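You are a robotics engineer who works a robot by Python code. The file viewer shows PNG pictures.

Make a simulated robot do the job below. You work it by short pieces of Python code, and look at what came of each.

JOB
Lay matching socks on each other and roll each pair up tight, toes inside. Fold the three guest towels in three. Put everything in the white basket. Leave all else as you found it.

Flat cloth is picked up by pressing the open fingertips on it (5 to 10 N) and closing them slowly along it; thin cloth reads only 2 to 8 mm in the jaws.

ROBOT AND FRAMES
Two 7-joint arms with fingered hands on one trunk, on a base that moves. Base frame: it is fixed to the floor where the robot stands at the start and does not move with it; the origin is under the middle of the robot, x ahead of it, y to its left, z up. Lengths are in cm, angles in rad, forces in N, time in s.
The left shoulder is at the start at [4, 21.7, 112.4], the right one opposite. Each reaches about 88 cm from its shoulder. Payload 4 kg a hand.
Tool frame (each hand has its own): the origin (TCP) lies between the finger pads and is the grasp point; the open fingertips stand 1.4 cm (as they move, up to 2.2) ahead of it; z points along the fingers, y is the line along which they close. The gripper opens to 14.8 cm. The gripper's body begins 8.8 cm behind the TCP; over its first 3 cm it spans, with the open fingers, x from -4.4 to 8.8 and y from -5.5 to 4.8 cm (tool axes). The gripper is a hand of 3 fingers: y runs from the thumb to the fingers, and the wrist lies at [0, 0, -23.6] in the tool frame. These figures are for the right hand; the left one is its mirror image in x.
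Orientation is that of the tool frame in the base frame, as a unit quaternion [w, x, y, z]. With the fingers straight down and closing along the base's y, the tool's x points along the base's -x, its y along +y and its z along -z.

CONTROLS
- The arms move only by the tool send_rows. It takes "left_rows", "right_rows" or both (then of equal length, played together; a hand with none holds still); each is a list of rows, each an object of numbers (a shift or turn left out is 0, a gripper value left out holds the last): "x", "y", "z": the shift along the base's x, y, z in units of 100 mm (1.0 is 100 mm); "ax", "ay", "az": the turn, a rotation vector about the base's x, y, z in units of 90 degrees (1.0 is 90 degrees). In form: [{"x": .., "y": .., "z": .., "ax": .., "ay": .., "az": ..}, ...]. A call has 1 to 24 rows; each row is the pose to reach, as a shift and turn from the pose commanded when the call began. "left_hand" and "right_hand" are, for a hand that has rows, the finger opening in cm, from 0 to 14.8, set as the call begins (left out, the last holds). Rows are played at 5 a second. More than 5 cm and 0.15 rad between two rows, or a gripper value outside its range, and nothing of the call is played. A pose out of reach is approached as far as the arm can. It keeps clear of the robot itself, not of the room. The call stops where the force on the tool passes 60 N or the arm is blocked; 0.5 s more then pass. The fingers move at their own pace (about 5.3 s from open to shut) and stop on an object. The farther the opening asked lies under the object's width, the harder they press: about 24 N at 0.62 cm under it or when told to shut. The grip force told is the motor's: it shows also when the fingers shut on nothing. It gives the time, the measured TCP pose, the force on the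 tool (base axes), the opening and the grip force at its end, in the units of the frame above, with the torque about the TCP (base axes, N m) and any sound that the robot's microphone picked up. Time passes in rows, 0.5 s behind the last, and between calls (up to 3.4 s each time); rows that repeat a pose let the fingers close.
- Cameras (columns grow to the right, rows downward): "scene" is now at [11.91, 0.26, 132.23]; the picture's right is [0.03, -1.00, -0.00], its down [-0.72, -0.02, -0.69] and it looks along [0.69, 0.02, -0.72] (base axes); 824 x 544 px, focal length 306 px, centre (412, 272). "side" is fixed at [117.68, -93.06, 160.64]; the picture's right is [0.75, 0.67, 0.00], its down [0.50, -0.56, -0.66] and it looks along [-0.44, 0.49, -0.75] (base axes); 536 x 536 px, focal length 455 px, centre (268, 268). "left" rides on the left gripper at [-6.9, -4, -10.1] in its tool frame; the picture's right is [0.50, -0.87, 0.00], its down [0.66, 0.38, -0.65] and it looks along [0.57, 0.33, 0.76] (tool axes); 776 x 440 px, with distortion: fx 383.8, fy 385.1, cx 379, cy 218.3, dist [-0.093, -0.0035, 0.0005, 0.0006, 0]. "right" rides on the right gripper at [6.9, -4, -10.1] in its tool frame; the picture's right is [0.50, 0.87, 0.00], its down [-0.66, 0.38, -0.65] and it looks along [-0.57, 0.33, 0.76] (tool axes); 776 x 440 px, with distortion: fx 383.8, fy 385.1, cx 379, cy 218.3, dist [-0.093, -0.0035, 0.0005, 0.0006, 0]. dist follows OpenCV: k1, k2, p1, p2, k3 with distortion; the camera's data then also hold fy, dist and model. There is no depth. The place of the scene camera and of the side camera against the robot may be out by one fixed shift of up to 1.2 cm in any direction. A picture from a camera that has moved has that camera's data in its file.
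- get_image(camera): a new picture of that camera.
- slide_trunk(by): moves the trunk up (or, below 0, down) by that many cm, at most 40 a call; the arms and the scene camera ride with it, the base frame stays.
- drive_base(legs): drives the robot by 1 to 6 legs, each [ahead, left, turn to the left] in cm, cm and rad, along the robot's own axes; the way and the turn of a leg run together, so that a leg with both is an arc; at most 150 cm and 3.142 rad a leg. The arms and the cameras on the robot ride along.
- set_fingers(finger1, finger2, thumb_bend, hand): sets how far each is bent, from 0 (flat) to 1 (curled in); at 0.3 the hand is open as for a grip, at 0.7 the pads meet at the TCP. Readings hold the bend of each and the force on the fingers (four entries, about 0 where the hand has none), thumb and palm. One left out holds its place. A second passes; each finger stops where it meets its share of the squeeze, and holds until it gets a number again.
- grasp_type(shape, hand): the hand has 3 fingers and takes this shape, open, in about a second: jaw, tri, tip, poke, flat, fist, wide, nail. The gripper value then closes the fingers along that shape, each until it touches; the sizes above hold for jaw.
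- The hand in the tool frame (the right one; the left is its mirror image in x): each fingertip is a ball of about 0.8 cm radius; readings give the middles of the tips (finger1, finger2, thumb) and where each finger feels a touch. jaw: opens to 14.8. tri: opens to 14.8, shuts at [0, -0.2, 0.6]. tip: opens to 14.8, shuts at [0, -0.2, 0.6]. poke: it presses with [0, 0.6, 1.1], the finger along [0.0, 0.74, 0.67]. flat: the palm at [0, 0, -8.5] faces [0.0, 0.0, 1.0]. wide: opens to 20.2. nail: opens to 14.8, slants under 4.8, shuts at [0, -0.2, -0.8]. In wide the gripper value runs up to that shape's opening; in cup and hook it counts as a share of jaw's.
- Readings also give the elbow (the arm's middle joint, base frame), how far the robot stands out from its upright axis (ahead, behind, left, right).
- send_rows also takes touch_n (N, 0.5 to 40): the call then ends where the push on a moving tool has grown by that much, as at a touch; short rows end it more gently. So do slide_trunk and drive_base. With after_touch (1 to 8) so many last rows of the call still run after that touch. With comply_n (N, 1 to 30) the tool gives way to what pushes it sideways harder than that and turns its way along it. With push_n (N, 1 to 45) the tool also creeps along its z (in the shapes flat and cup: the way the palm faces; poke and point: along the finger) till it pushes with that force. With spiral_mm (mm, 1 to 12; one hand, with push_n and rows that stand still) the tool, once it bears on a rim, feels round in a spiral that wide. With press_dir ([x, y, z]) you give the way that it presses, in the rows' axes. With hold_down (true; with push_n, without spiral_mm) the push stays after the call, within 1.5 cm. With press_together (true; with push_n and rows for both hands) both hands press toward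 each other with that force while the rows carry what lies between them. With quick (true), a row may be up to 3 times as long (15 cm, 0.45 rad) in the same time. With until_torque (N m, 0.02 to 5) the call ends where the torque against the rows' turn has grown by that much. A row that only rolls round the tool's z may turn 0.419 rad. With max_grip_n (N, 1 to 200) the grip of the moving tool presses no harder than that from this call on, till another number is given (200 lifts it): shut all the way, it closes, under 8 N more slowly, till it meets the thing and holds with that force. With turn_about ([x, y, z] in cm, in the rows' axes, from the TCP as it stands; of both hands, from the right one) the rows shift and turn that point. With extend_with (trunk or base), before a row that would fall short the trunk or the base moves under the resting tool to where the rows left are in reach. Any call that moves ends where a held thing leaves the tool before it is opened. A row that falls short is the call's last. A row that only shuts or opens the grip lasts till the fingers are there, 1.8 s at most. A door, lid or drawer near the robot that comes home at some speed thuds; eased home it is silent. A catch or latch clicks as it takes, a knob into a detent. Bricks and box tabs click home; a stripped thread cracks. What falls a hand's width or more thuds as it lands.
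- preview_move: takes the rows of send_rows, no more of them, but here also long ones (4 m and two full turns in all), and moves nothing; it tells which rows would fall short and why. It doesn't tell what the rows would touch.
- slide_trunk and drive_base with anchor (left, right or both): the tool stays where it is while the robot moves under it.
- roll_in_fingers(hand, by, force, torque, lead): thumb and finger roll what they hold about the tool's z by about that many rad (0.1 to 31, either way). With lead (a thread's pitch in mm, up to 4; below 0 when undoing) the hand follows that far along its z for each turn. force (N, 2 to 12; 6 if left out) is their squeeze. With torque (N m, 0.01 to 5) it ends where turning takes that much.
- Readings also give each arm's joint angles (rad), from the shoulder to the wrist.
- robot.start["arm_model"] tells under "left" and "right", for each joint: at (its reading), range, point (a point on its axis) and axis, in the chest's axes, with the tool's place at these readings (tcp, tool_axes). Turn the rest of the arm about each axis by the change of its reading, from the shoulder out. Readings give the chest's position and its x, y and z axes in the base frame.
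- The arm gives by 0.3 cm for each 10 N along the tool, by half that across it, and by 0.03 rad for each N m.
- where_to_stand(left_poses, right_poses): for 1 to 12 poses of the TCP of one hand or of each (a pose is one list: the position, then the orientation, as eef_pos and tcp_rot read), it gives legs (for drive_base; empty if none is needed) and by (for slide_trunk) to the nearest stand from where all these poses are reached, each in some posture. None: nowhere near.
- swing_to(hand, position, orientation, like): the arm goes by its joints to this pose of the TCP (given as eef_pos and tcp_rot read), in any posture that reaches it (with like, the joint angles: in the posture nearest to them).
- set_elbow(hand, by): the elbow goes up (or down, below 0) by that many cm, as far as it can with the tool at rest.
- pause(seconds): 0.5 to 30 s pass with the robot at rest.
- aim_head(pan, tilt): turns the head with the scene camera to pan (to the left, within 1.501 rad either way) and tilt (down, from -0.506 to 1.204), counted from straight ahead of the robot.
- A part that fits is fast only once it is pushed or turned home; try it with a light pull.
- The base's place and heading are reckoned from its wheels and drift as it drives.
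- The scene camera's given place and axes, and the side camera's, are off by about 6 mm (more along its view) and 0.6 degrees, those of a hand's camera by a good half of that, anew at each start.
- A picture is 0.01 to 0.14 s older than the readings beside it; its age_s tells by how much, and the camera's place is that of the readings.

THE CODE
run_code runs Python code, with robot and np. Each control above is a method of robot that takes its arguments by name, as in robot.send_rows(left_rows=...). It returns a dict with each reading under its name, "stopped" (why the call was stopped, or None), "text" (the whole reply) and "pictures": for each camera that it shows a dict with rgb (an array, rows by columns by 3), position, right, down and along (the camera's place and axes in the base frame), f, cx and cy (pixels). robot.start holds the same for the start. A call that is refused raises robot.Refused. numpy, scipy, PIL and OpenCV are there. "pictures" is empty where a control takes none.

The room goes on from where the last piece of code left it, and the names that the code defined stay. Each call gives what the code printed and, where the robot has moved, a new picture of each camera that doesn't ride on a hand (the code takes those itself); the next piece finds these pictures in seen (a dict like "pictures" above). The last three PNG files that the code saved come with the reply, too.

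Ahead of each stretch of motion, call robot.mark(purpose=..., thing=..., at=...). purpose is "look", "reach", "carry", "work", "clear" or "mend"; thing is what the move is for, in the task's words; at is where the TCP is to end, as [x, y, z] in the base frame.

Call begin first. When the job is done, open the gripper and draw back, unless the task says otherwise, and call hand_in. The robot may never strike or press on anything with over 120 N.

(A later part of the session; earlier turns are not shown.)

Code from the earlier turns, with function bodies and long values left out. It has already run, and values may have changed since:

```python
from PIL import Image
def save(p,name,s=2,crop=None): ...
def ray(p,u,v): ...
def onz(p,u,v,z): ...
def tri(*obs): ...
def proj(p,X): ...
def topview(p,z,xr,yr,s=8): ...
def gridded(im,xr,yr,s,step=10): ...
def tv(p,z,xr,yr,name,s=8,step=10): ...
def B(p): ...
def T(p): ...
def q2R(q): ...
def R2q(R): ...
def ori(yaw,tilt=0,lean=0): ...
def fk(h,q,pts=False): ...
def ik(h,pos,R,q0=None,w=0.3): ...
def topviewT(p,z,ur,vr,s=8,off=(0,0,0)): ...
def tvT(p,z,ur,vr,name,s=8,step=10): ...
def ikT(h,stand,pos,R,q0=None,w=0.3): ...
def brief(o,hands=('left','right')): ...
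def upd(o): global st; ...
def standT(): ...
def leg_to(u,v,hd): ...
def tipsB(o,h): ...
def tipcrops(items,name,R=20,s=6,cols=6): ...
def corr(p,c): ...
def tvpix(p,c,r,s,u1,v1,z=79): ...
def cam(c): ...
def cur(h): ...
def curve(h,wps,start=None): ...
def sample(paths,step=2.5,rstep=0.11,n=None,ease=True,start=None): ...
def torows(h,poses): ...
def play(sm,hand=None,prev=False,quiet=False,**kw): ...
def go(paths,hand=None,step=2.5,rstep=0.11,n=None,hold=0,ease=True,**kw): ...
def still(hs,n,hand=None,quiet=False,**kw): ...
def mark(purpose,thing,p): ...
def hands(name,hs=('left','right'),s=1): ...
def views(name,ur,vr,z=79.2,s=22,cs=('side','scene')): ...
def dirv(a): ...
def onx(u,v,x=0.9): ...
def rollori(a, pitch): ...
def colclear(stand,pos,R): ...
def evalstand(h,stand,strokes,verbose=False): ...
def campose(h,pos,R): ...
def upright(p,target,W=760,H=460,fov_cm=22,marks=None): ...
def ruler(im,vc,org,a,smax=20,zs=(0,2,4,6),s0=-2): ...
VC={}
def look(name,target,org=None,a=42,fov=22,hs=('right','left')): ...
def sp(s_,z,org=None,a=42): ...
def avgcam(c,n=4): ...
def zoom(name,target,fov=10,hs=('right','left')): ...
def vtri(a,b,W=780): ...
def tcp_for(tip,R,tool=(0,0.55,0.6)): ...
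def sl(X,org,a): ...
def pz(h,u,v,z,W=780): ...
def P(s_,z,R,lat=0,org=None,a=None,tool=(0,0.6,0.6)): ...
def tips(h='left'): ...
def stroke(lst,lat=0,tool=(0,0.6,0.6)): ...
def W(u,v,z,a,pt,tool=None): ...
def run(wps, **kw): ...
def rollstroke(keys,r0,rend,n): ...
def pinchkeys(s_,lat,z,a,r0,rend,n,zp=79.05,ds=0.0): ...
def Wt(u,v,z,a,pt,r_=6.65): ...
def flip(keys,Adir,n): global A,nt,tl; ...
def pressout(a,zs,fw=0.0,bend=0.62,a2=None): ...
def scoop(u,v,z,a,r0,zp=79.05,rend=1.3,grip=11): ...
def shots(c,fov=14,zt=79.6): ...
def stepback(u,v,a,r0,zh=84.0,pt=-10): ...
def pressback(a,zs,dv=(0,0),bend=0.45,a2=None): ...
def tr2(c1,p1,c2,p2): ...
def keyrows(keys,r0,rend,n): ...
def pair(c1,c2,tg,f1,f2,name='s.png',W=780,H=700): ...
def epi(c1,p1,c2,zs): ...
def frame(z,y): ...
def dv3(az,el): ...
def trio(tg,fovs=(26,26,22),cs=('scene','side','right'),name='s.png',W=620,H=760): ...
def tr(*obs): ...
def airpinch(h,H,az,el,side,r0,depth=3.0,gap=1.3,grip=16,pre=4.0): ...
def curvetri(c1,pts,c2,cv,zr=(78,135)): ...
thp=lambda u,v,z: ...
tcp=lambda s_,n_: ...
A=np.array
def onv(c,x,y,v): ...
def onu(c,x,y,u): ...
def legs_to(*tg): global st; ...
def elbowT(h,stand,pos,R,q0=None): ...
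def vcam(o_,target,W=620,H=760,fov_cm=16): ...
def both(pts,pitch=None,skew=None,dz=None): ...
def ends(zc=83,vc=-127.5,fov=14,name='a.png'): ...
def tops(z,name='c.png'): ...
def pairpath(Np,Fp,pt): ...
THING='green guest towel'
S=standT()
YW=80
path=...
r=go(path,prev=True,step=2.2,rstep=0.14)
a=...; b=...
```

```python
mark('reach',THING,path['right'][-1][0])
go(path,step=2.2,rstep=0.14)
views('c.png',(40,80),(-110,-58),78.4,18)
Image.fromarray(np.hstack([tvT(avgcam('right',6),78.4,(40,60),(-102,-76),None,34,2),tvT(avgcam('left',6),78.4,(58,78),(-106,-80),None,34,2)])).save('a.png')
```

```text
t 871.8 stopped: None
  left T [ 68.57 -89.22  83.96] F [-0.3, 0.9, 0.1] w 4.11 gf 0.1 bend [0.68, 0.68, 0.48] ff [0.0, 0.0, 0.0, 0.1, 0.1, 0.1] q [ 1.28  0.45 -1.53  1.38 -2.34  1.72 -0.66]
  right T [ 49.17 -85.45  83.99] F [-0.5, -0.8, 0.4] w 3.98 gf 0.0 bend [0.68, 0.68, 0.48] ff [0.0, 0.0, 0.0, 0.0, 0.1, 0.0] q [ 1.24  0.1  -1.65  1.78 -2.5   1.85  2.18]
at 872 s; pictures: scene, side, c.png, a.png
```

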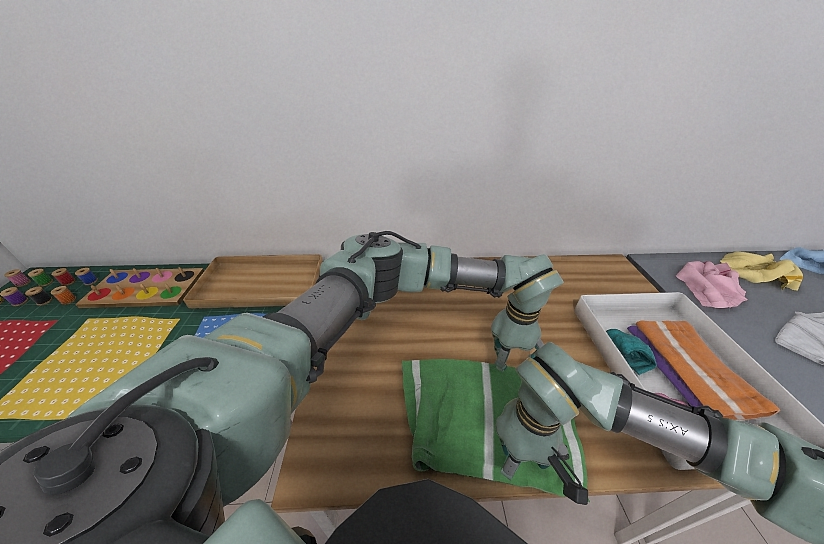

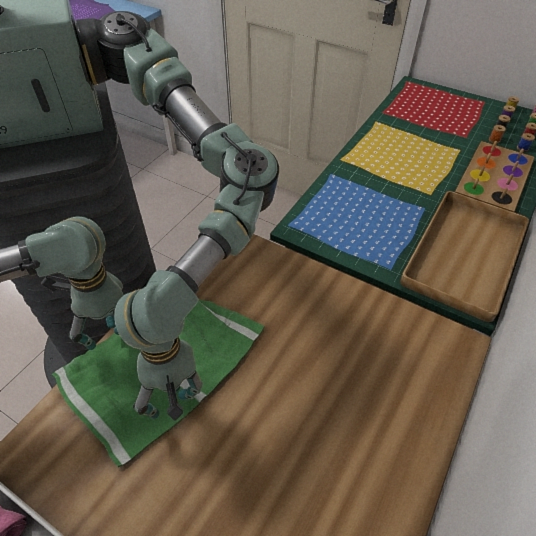

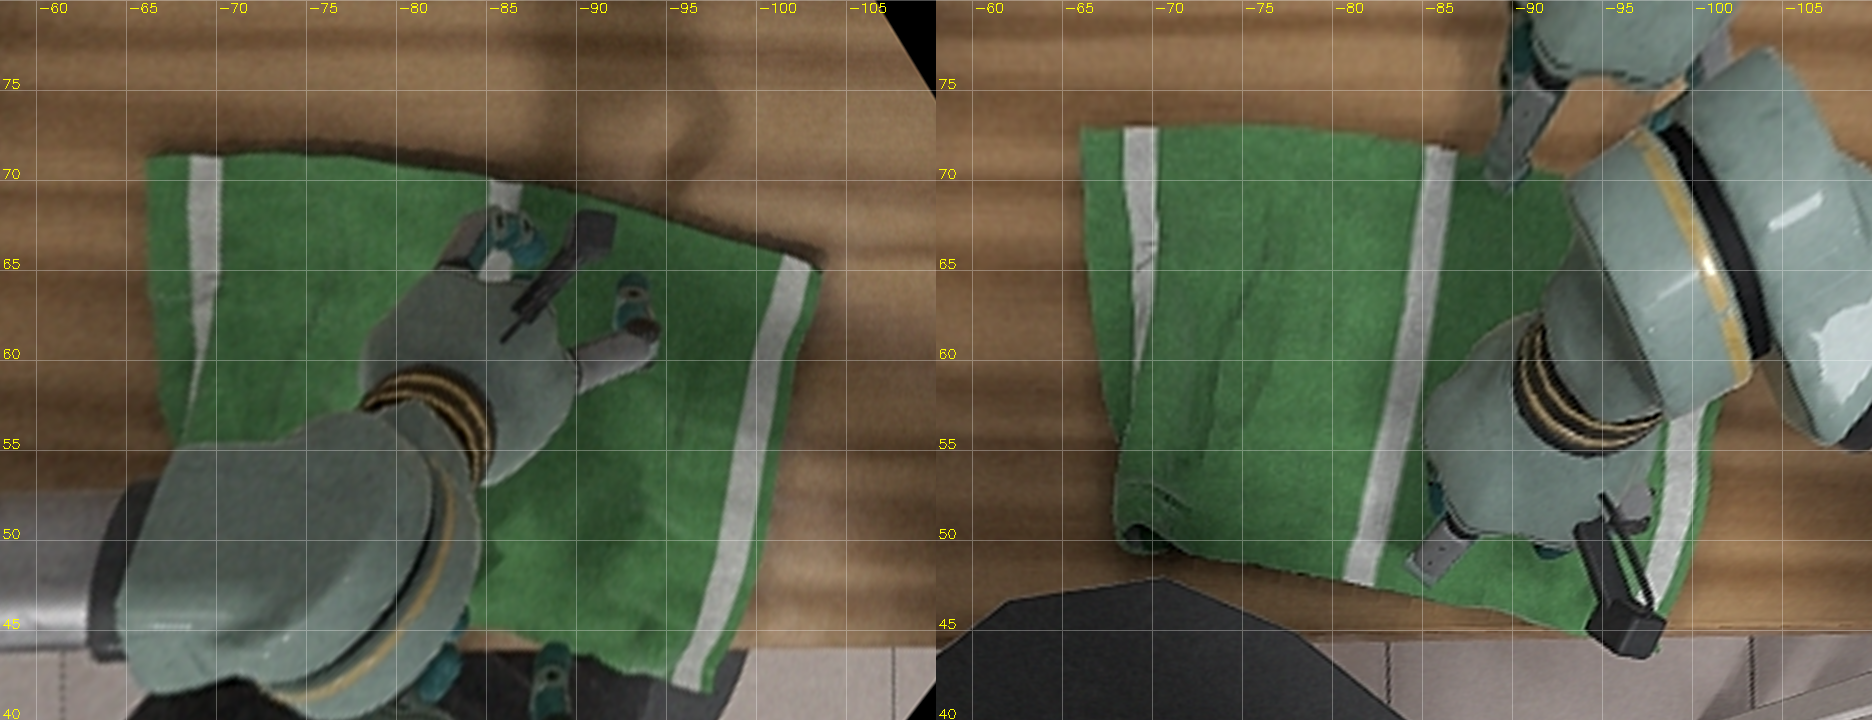

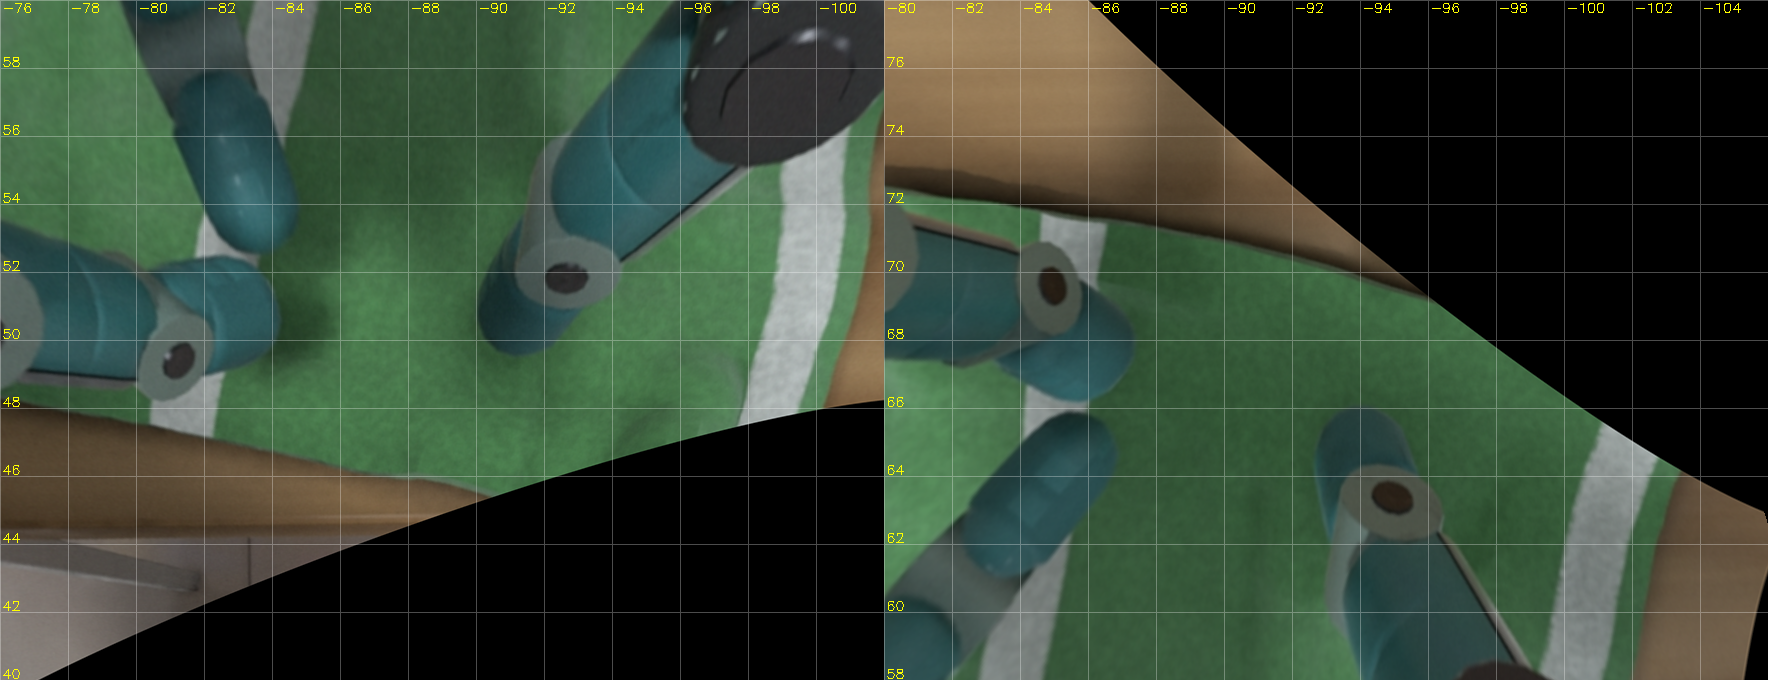

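```python
PL=A([68.7,-88.9,79.8]);PR=A([48.75,-85.1,79.8])
mark('reach',THING,PR)
o=go({'left':[(PL+[0,0,1.0],ori(79)),(PL,ori(79))],'right':[(PR+[0,0,1.0],ori(78.5)),(PR,ori(78.5))]},step=0.9)
for h in ('left','right'): print([T(x).round(2) for x in tipsB(o,h)])
if max(o['left_contact_force'][2],o['right_contact_force'][2])<14:
    mark('work',THING,PR)
    o=still(('left','right'),3,push_n=7)
    o=still(('left','right'),14,hand={'left':0,'right':0},push_n=7,max_grip_n=16)
a,VC['left']=upright(avgcam('left'),PL+[0,0,-0.3],W=900,H=700,fov_cm=13)
b,VC['right']=upright(avgcam('right'),PR+[0,0,-0.3],W=900,H=700,fov_cm=13)
Image.fromarray(np.hstack([a,b])).save('a.png')
```

```text
t 874.4 stopped: None
  left T [ 68.7  -88.94  79.86] F [-0.3, 0.3, 2.1] w 4.08 gf 0.0 bend [0.68, 0.68, 0.48] ff [0.0, 0.1, 0.0, 0.0, 0.0, 0.0] q [ 1.21  0.44 -1.54  1.31 -2.35  1.64 -0.68]
  right T [ 48.79 -85.17  79.78] F [-1.5, -0.4, 2.5] w 3.98 gf 0.0 bend [0.68, 0.68, 0.48] ff [0.0, 0.1, 0.1, 0.1, 0.0, 0.0] q [ 1.16  0.09 -1.69  1.72 -2.56  1.8   2.2 ]
[array([ 69.79, -88.57,  79.25]), array([ 67.87, -88.14,  79.26]), array([ 67.73, -93.72,  79.26])]
[array([ 47.95, -84.37,  79.15]), array([ 49.82, -84.77,  79.13]), array([ 47.74, -89.85,  79.16])]
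t 875.4 stopped: None
  left T [ 68.72 -88.93  79.76] F [-0.3, 0.5, 5.1] w 4.08 gf 0.0 bend [0.68, 0.68, 0.48] ff [0.0, 0.0, 0.1, 0.0, 0.0, 0.0] q [ 1.21  0.44 -1.54  1.3  -2.35  1.63 -0.69]
  right T [ 48.79 -85.15  79.72] F [-1.7, -0.7, 5.5] w 3.98 gf 0.0 bend [0.68, 0.69, 0.48] ff [0.1, 0.0, 0.1, 0.1, 0.0, 0.0] q [ 1.16  0.09 -1.69  1.71 -2.56  1.8   2.2 ]
t 878.5 stopped: None
  left T [ 68.74 -89.01  79.76] F [0.8, 0.0, 6.3] w 0.82 gf 16.2 bend [0.71, 0.7, 0.65] ff [0.1, 0.0, 0.0, 0.1, 0.0, 0.0] q [ 1.21  0.44 -1.54  1.3  -2.35  1.63 -0.68]
  right T [ 48.82 -85.17  79.69] F [-0.3, -1.1, 6.8] w 1.02 gf 15.8 bend [0.71, 0.72, 0.64] ff [0.1, 0.0, 0.0, 0.1, 0.1, 0.0] q [ 1.16  0.09 -1.69  1.72 -2.56  1.8   2.2 ]
at 879 s; pictures: scene, side, a.png
```

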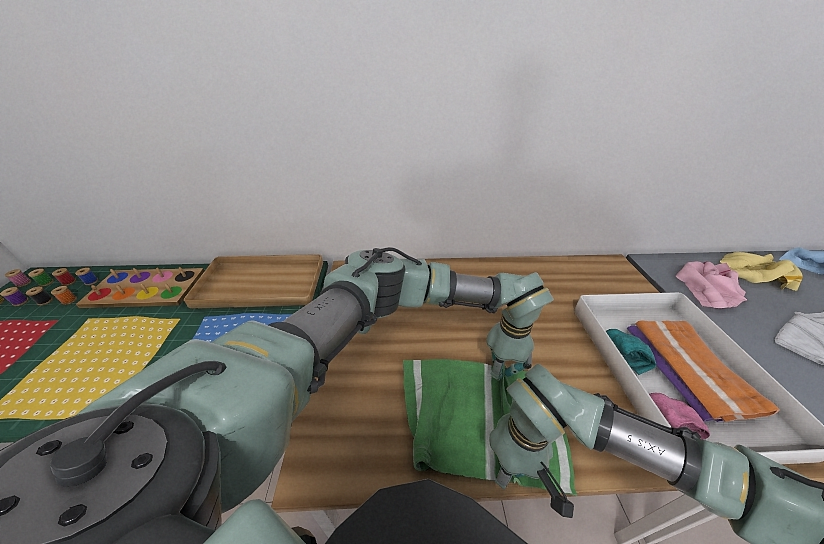

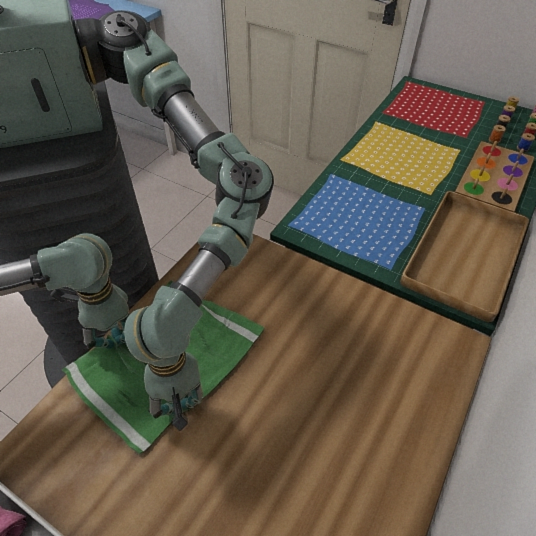

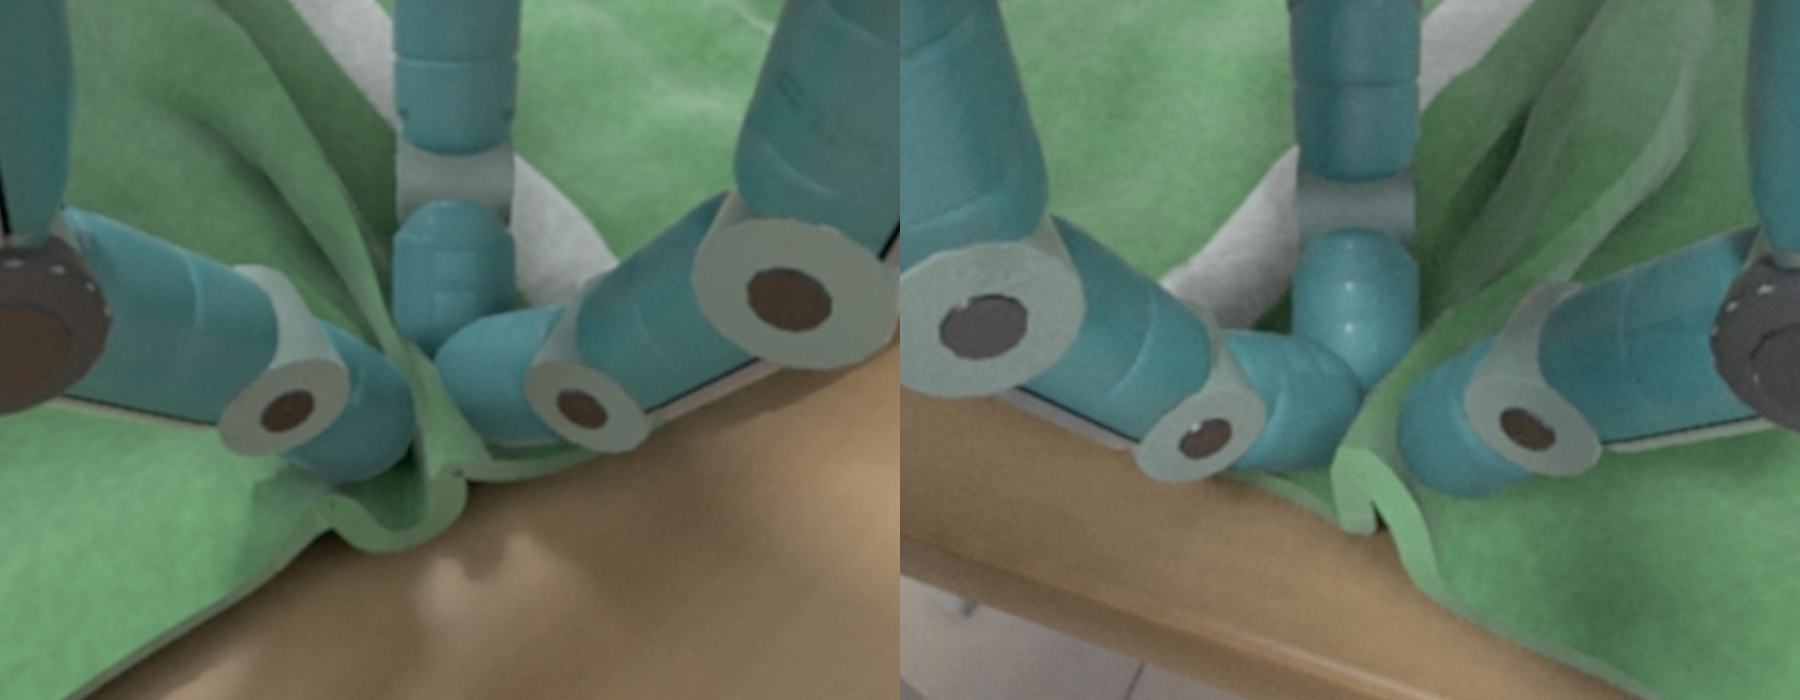

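```python
def pairpose(c,ang,half=10.1):
    d=A([np.cos(np.radians(ang)),np.sin(np.radians(ang)),0]);c=A(c,float)
    return (c+half*d,ori(90+ang)),(c-half*d,ori(90+ang))
way=[pairpose((58.8,-87.1,83),-10.9),pairpose((60.3,-87.1,92),-8),pairpose((63.8,-87.8,104),-3),pairpose((66.4,-88.5,114.3),0)]
path={'left':[w[0] for w in way],'right':[w[1] for w in way]}
r=go(path,prev=True,step=1.7)
if 'every row is in reach' in r['text']:
    mark('work',THING,path['right'][-1][0])
    go(path,step=1.7)
    trio((66.4,-88.5,101),fovs=(44,44,36),cs=('scene','side','right'),name='s.png')
```

```text
23 rows; every row is in reach
left fingertips at the last pose, as now bent (base frame): [[91.7, -72.7, 113.4], [90.6, -72.8, 113.5], [91.6, -74.6, 113.5]]
right fingertips at the last pose, as now bent (base frame): [[70.8, -76.7, 113.6], [71.8, -76.7, 113.6], [71.7, -78.4, 113.6]]
t 884.2 stopped: None
  left T [ 76.51 -88.39 114.03] F [-0.7, 0.2, -0.8] w 0.75 gf 15.4 bend [0.71, 0.71, 0.65] ff [0.1, 0.0, 0.0, 0.1, 0.1, 0.1] q [ 1.87  0.41 -1.64  1.02 -2.14  2.2  -1.06]
  right T [ 56.32 -88.49 114.09] F [-0.9, -0.7, -0.5] w 0.99 gf 15.6 bend [0.71, 0.72, 0.64] ff [0.0, 0.1, 0.0, 0.0, 0.0, 0.1] q [ 1.85  0.01 -1.44  1.42 -2.06  2.16  1.59]
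at 885 s; pictures: scene, side, s.png
```

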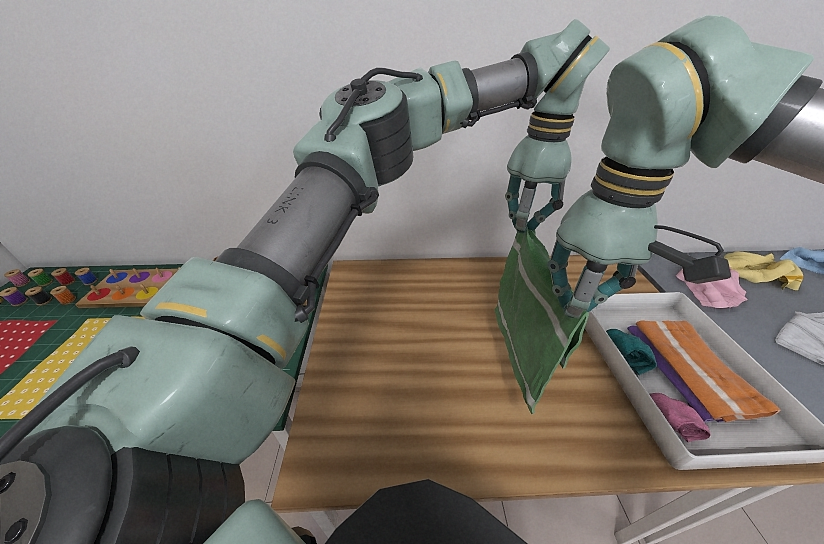

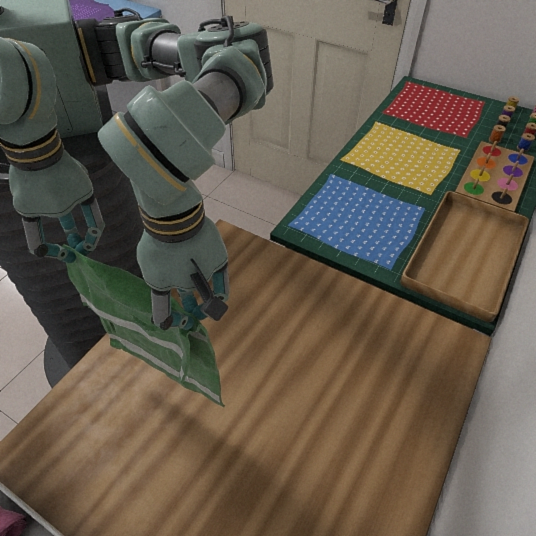

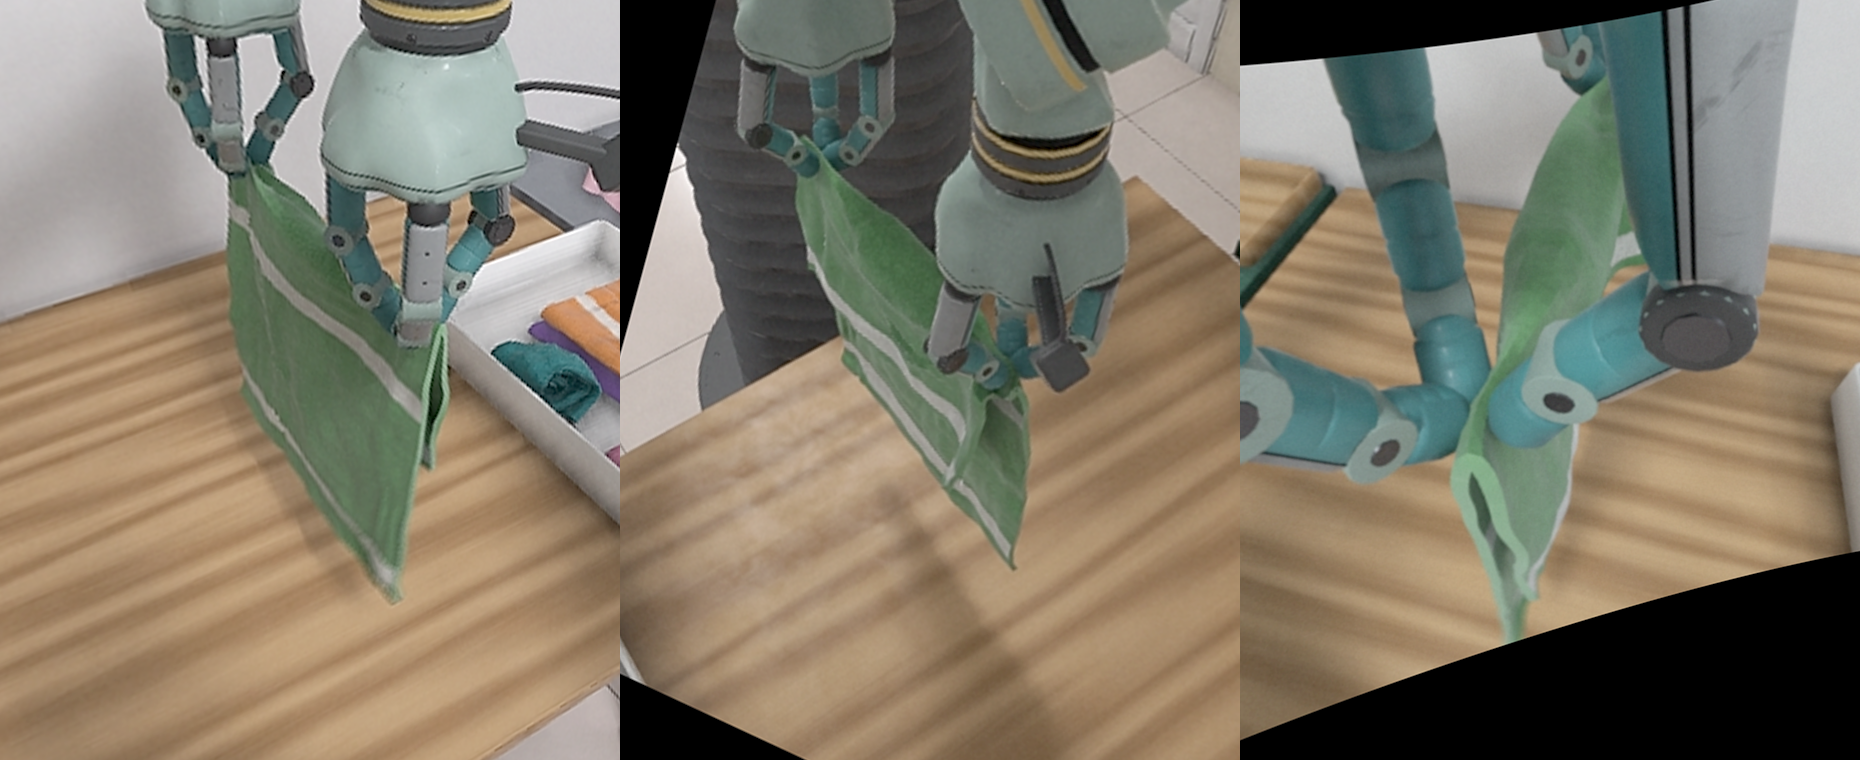

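```python
print('long near',tr(('scene',400,602),('side',843-620,365)))
print('long far',tr(('scene',243,397),('side',1015-620,570)))
print('flap near',tr(('scene',433,468),('side',808-620,266)),tr(('scene',433,468),('right',1535-1240,600)))
print('flap far',onu('side' if False else VC['side'],945-620,482,77.2))
print(standT(),legs_to((14.3,-119,-39.6)))
mark('carry',THING,A([55,-141.3,114]))
o=upd(robot.drive_base(legs=legs_to((14.3,-119,-39.6))));brief(o);print(standT())
tops(81.5)
save(avgcam('scene'),'a.png',2)
```

```text
long near (array([ 54.05, -88.92,  88.97]), array([0.05, 0.05]))
long far (array([ 77.83, -88.45,  89.4 ]), array([0.23, 0.23]))
flap near (array([ 54.05, -90.48, 102.9 ]), array([0.36, 0.36])) (array([ 54.47, -90.64, 102.2 ]), array([0.2, 0.2]))
flap far [ 77.2 -95.  109. ]
(np.float64(15.58), np.float64(-65.67), np.float64(-38.67), 121.93) [[32.66800765717593, -42.17118993159088, -0.01615038378975453]]
t 888.8 stopped: None
  left T [  75.21 -142.13  113.97] F [-0.6, 0.1, -0.4] w 0.75 gf 15.8 bend [0.71, 0.71, 0.65] ff [0.0, 0.1, 0.0, 0.0, 0.1, 0.0] q [ 1.87  0.41 -1.64  1.02 -2.14  2.2  -1.06]
  right T [  54.95 -142.02  114.01] F [-0.6, -0.4, 0.0] w 0.99 gf 15.9 bend [0.71, 0.72, 0.64] ff [0.0, 0.0, 0.1, 0.0, 0.0, 0.0] q [ 1.85  0.01 -1.44  1.42 -2.06  2.16  1.59]
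(np.float64(14.66), np.float64(-119.09), np.float64(-39.65), 121.93)
at 890 s; pictures: scene, side, c.png, a.png
```

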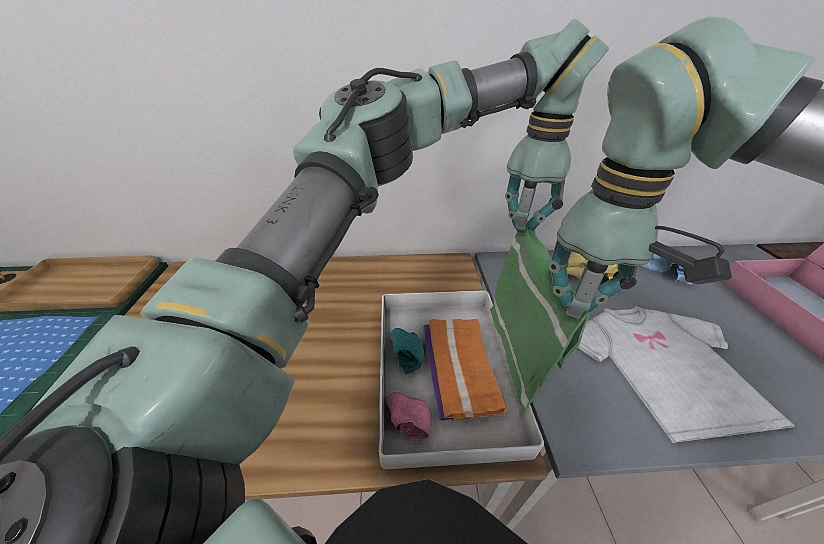

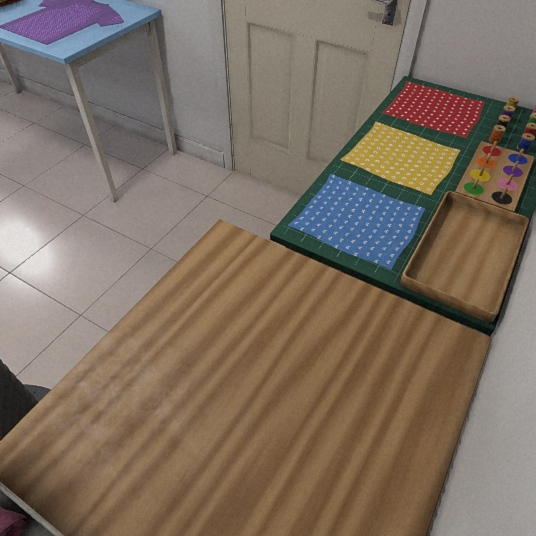

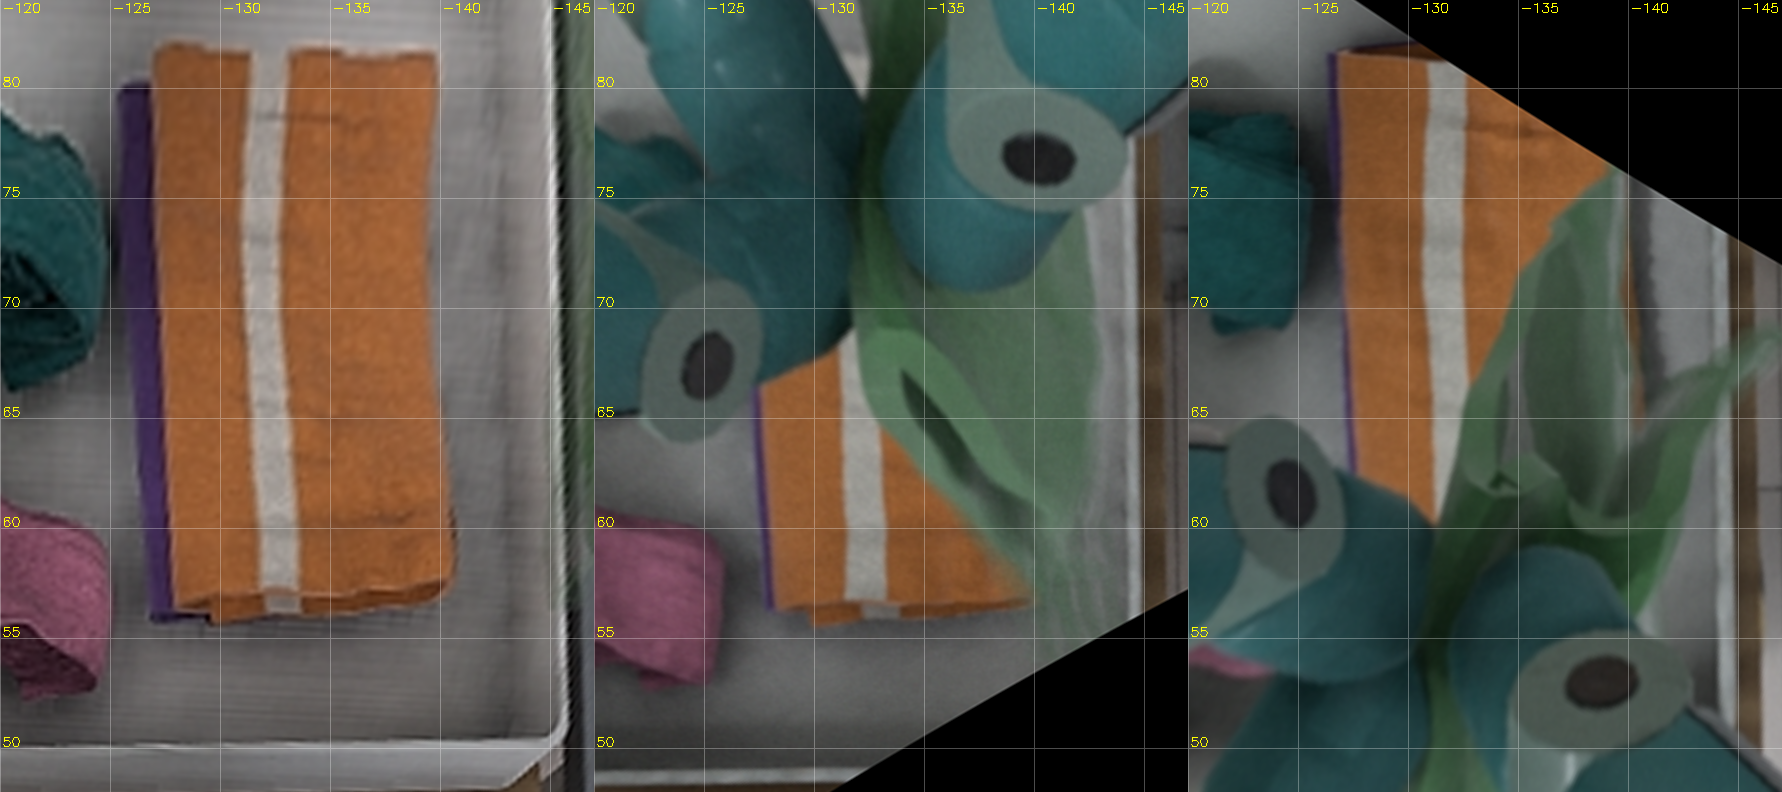

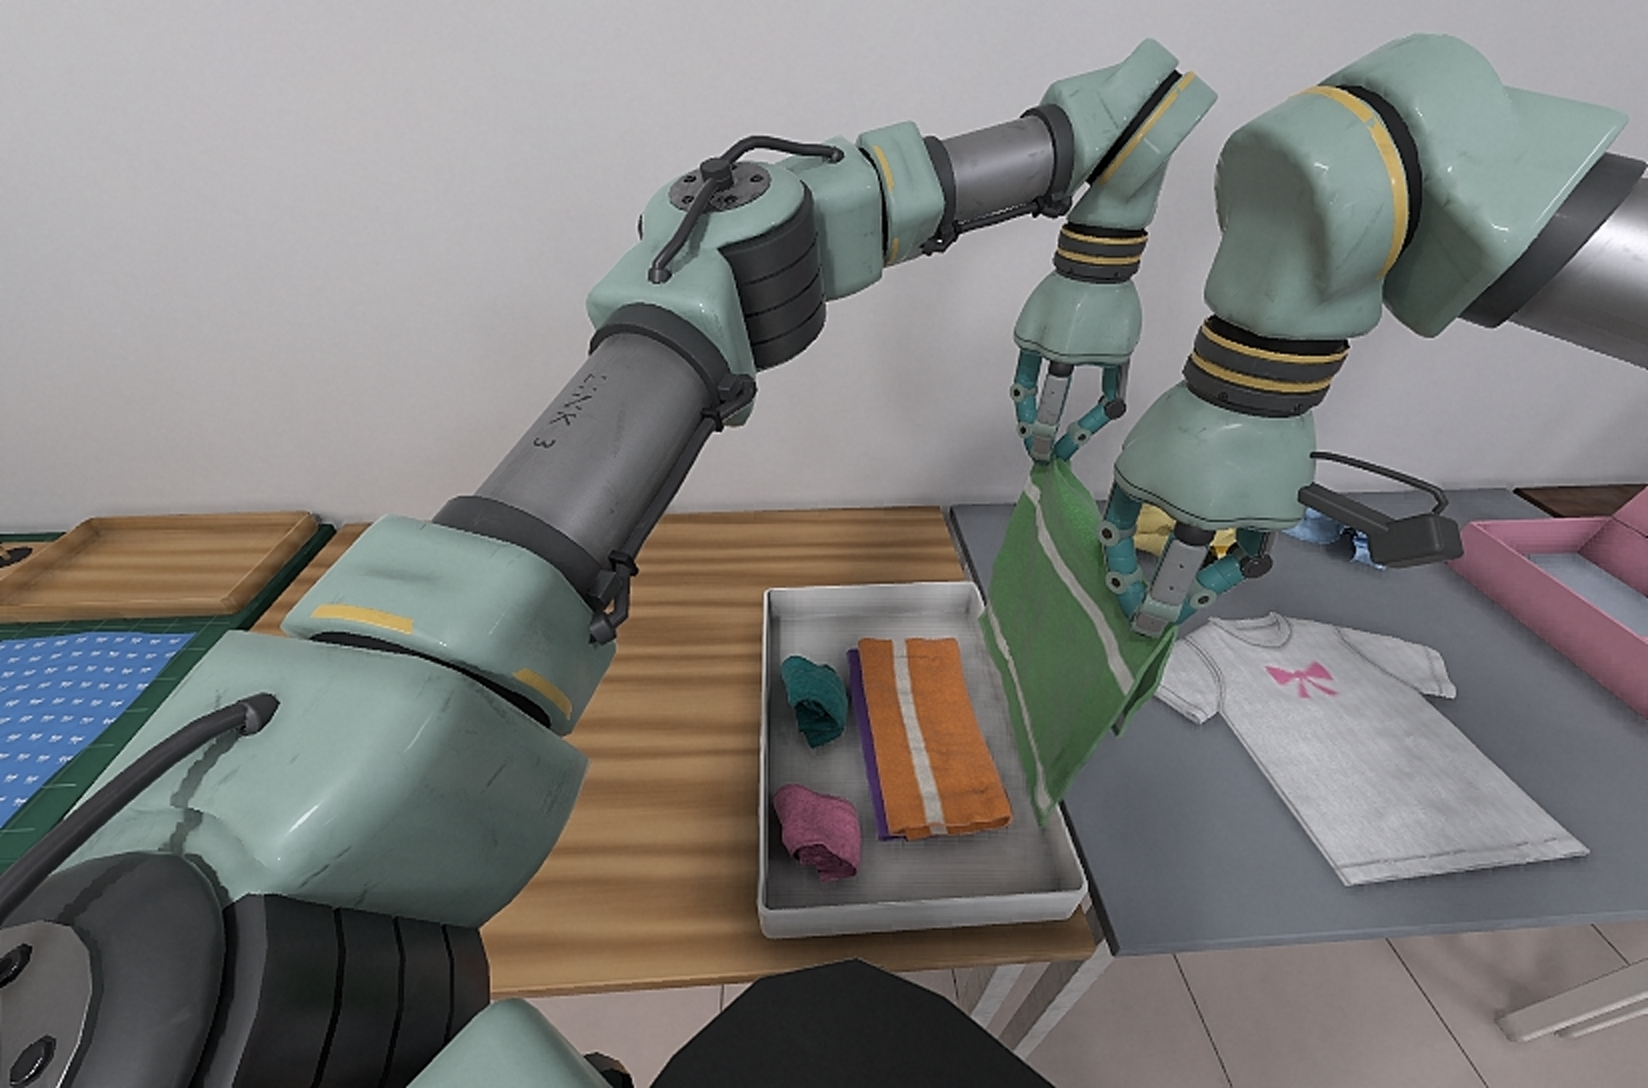

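```python
un,uf=58.45,78.65
pts=[(-140.3,109.3),(-140.8,106.7),(-137.2,105.8),(-131.7,104.2),(-127,98.6),(-125.5,94.7),(-131.5,93.5),(-135.5,91),(-138,85.5),(-138,84.3)]
go(both(pts,pitch=[0,0,0,0,0,0,8,12,4,4],skew=[.45]*10),prev=True)
path=both([(-140.6,112),(-140.3,108.6)],skew=[.3,.45],dz=[-.1,-.2])
mark('carry',THING,path['right'][-1][0])
go(path,step=0.9)
ends(84,-140,16)
```

```text
21 rows; every row is in reach
left fingertips at the last pose, as now bent (base frame): [[102.6, -120.5, 83.7], [101.6, -120.7, 83.8], [102.6, -122.2, 83.7]]
right fingertips at the last pose, as now bent (base frame): [[82.0, -125.3, 83.9], [83.0, -125.3, 83.9], [83.0, -127.0, 83.7]]
t 896.7 stopped: None
  left T [  78.65 -139.67  108.45] F [-0.4, 0.2, -0.2] w 0.75 gf 15.9 bend [0.71, 0.71, 0.65] ff [0.0, 0.0, 0.0, 0.0, 0.1, 0.1] q [ 1.78  0.48 -1.63  1.02 -2.15  2.09 -1.01]
  right T [  58.47 -140.66  108.83] F [-0.9, -0.6, 0.1] w 0.99 gf 16.0 bend [0.71, 0.72, 0.64] ff [0.1, 0.0, 0.0, 0.0, 0.1, 0.1] q [ 1.77 -0.08 -1.5   1.31 -2.1   2.06  1.54]
at 897 s; pictures: scene, side, a.png
```

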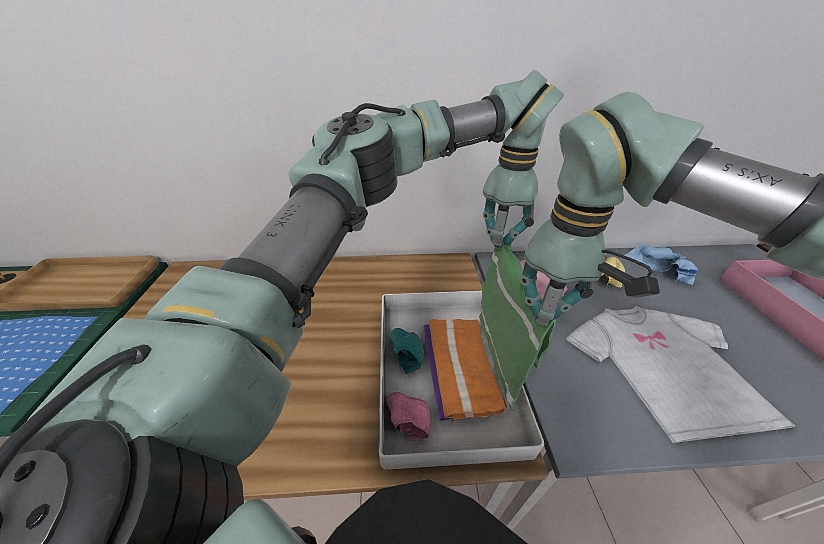

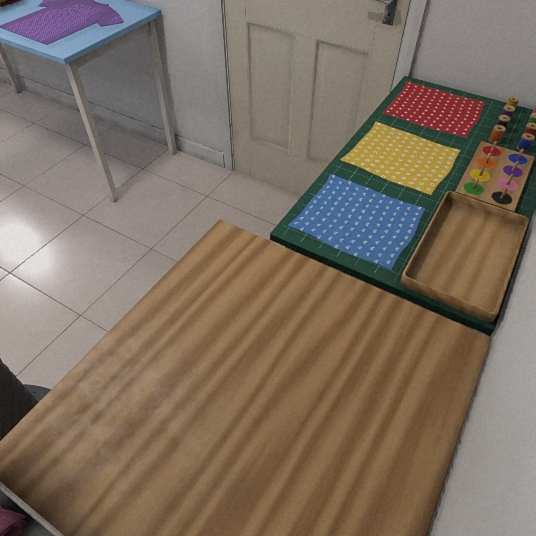

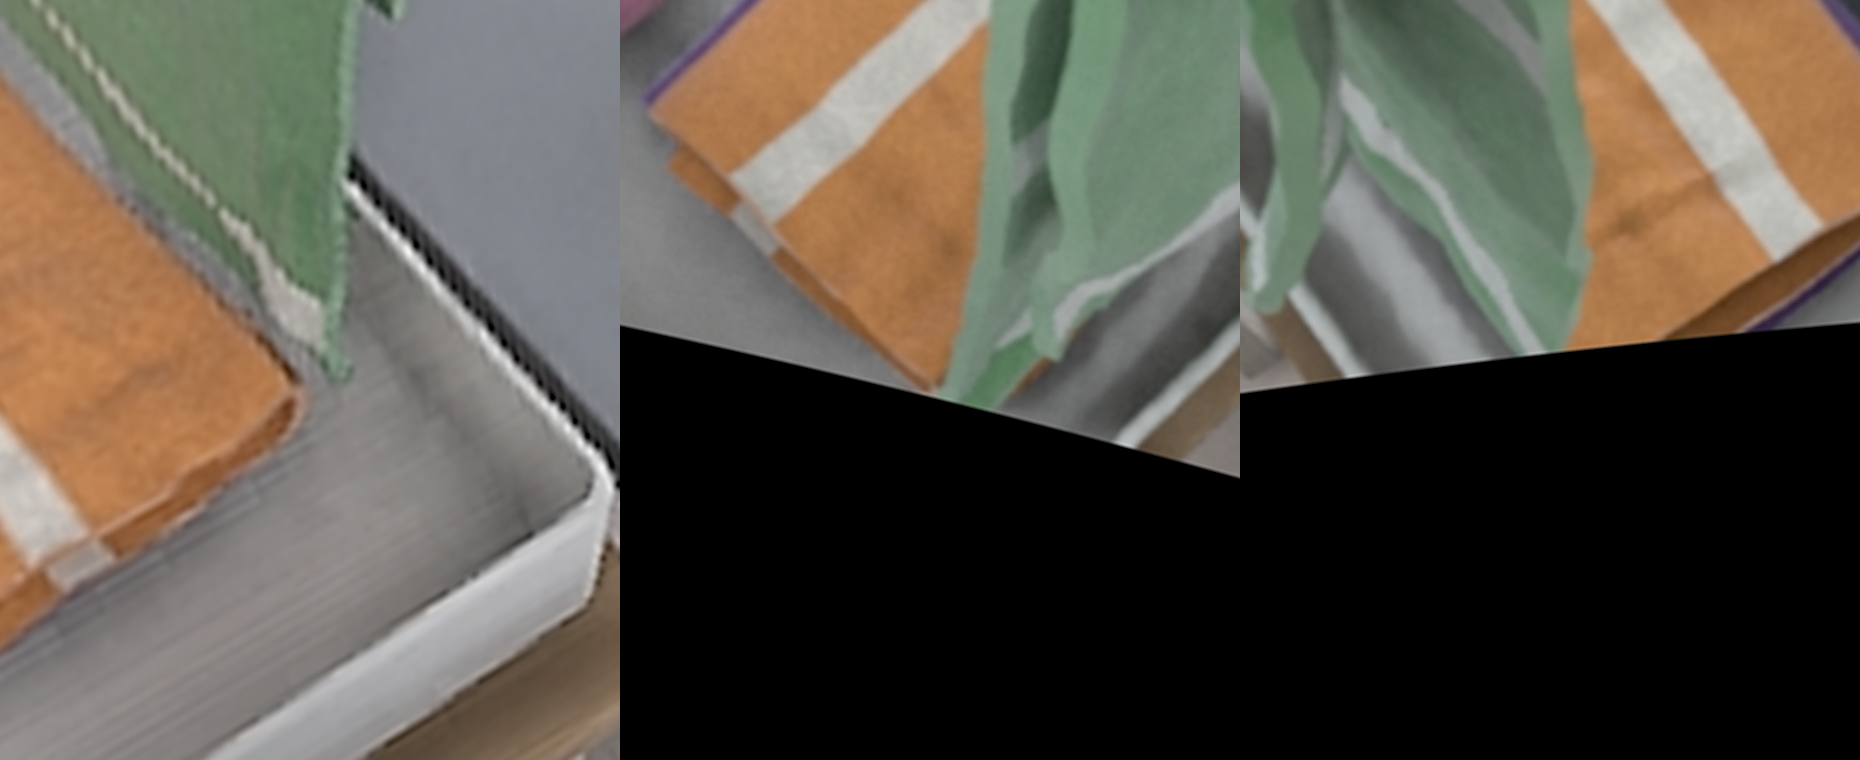

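```python
print('hem',[T(onz(VC['scene'],x,y,83.7)).round(1) for x,y in ((338,380),(260,300),(200,240),(120,190),(60,100),(5,40))])
print('stack edge',[T(onz(VC['scene'],x,y,81.6)).round(1) for x,y in ((302,390),(240,320),(160,240),(80,170),(5,85))])
print('stack corner',tr(('scene',175,497),('right',848-620,305)),tr(('scene',35,560),('right',732-620,178)),tr(('scene',95,530),('right',775-620,222)))
print('hem left cam',[T(onz(VC['left'],x-1240,y,83.7)).round(1) for x,y in ((1520,352),(1460,265),(1400,195),(1345,135))])
Image.fromarray(np.hstack([tvT(avgcam(c),83.7,(50,86),(-147,-125),None,22,2) for c in ('scene','right','left')])).save('c.png')
```

```text
hem [array([  56.2, -140.7,   83.7]), array([  59.4, -140.4,   83.7]), array([  61.9, -140.2,   83.7]), array([  64.5, -139.3,   83.7]), array([  68. , -139.6,   83.7]), array([  70.6, -139.5,   83.7])]
stack edge [array([  57.5, -140.5,   81.6]), array([  60.3, -140.4,   81.6]), array([  63.7, -140. ,   81.6]), array([  67. , -139.5,   81.6]), array([  70.8, -139.3,   81.6])]
stack corner (array([  56.87, -136.2 ,   80.83]), array([0.25, 0.25])) (array([  56.68, -131.79,   82.54]), array([0.15, 0.15])) (array([  56.68, -133.52,   82.34]), array([0.09, 0.09]))
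hem left cam [array([  79.6, -140.2,   83.7]), array([  76.7, -140.2,   83.7]), array([  74.2, -140.4,   83.7]), array([  72. , -140.7,   83.7])]
at 897 s; pictures: c.png
```

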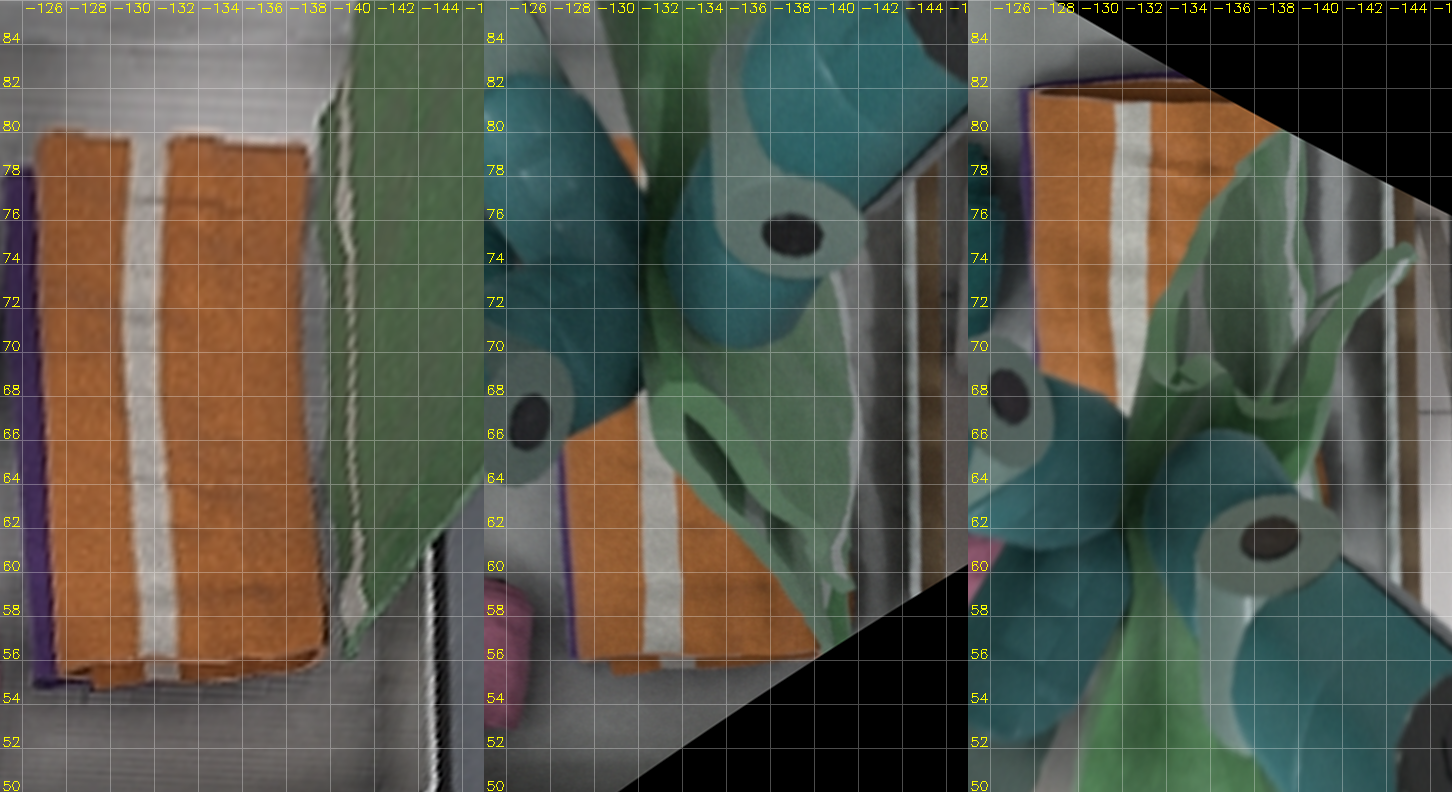

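```python
path=both([(-140.6,106.9),(-139.8,106.3),(-137.2,106.2),(-134.6,105.9),(-131.8,104.3)],skew=[.45]*5,dz=[-.2]*5)
mark('work',THING,path['right'][-1][0])
go(path,step=0.85)
ends(83.5,-137,18)
```

```text
t 900.3 stopped: None
  left T [  78.67 -131.37  104.11] F [-0.3, -0.3, -0.3] w 0.75 gf 15.6 bend [0.71, 0.71, 0.65] ff [0.1, 0.0, 0.2, 0.0, 0.1, 0.0] q [ 1.7   0.75 -1.6   1.37 -2.16  2.01 -0.88]
  right T [  58.47 -132.29  104.45] F [-0.8, -0.1, -0.2] w 0.99 gf 15.6 bend [0.71, 0.72, 0.64] ff [0.0, 0.1, 0.1, 0.1, 0.0, 0.0] q [ 1.68 -0.22 -1.5   1.33 -2.15  2.01  1.74]
at 900 s; pictures: scene, side, a.png
```

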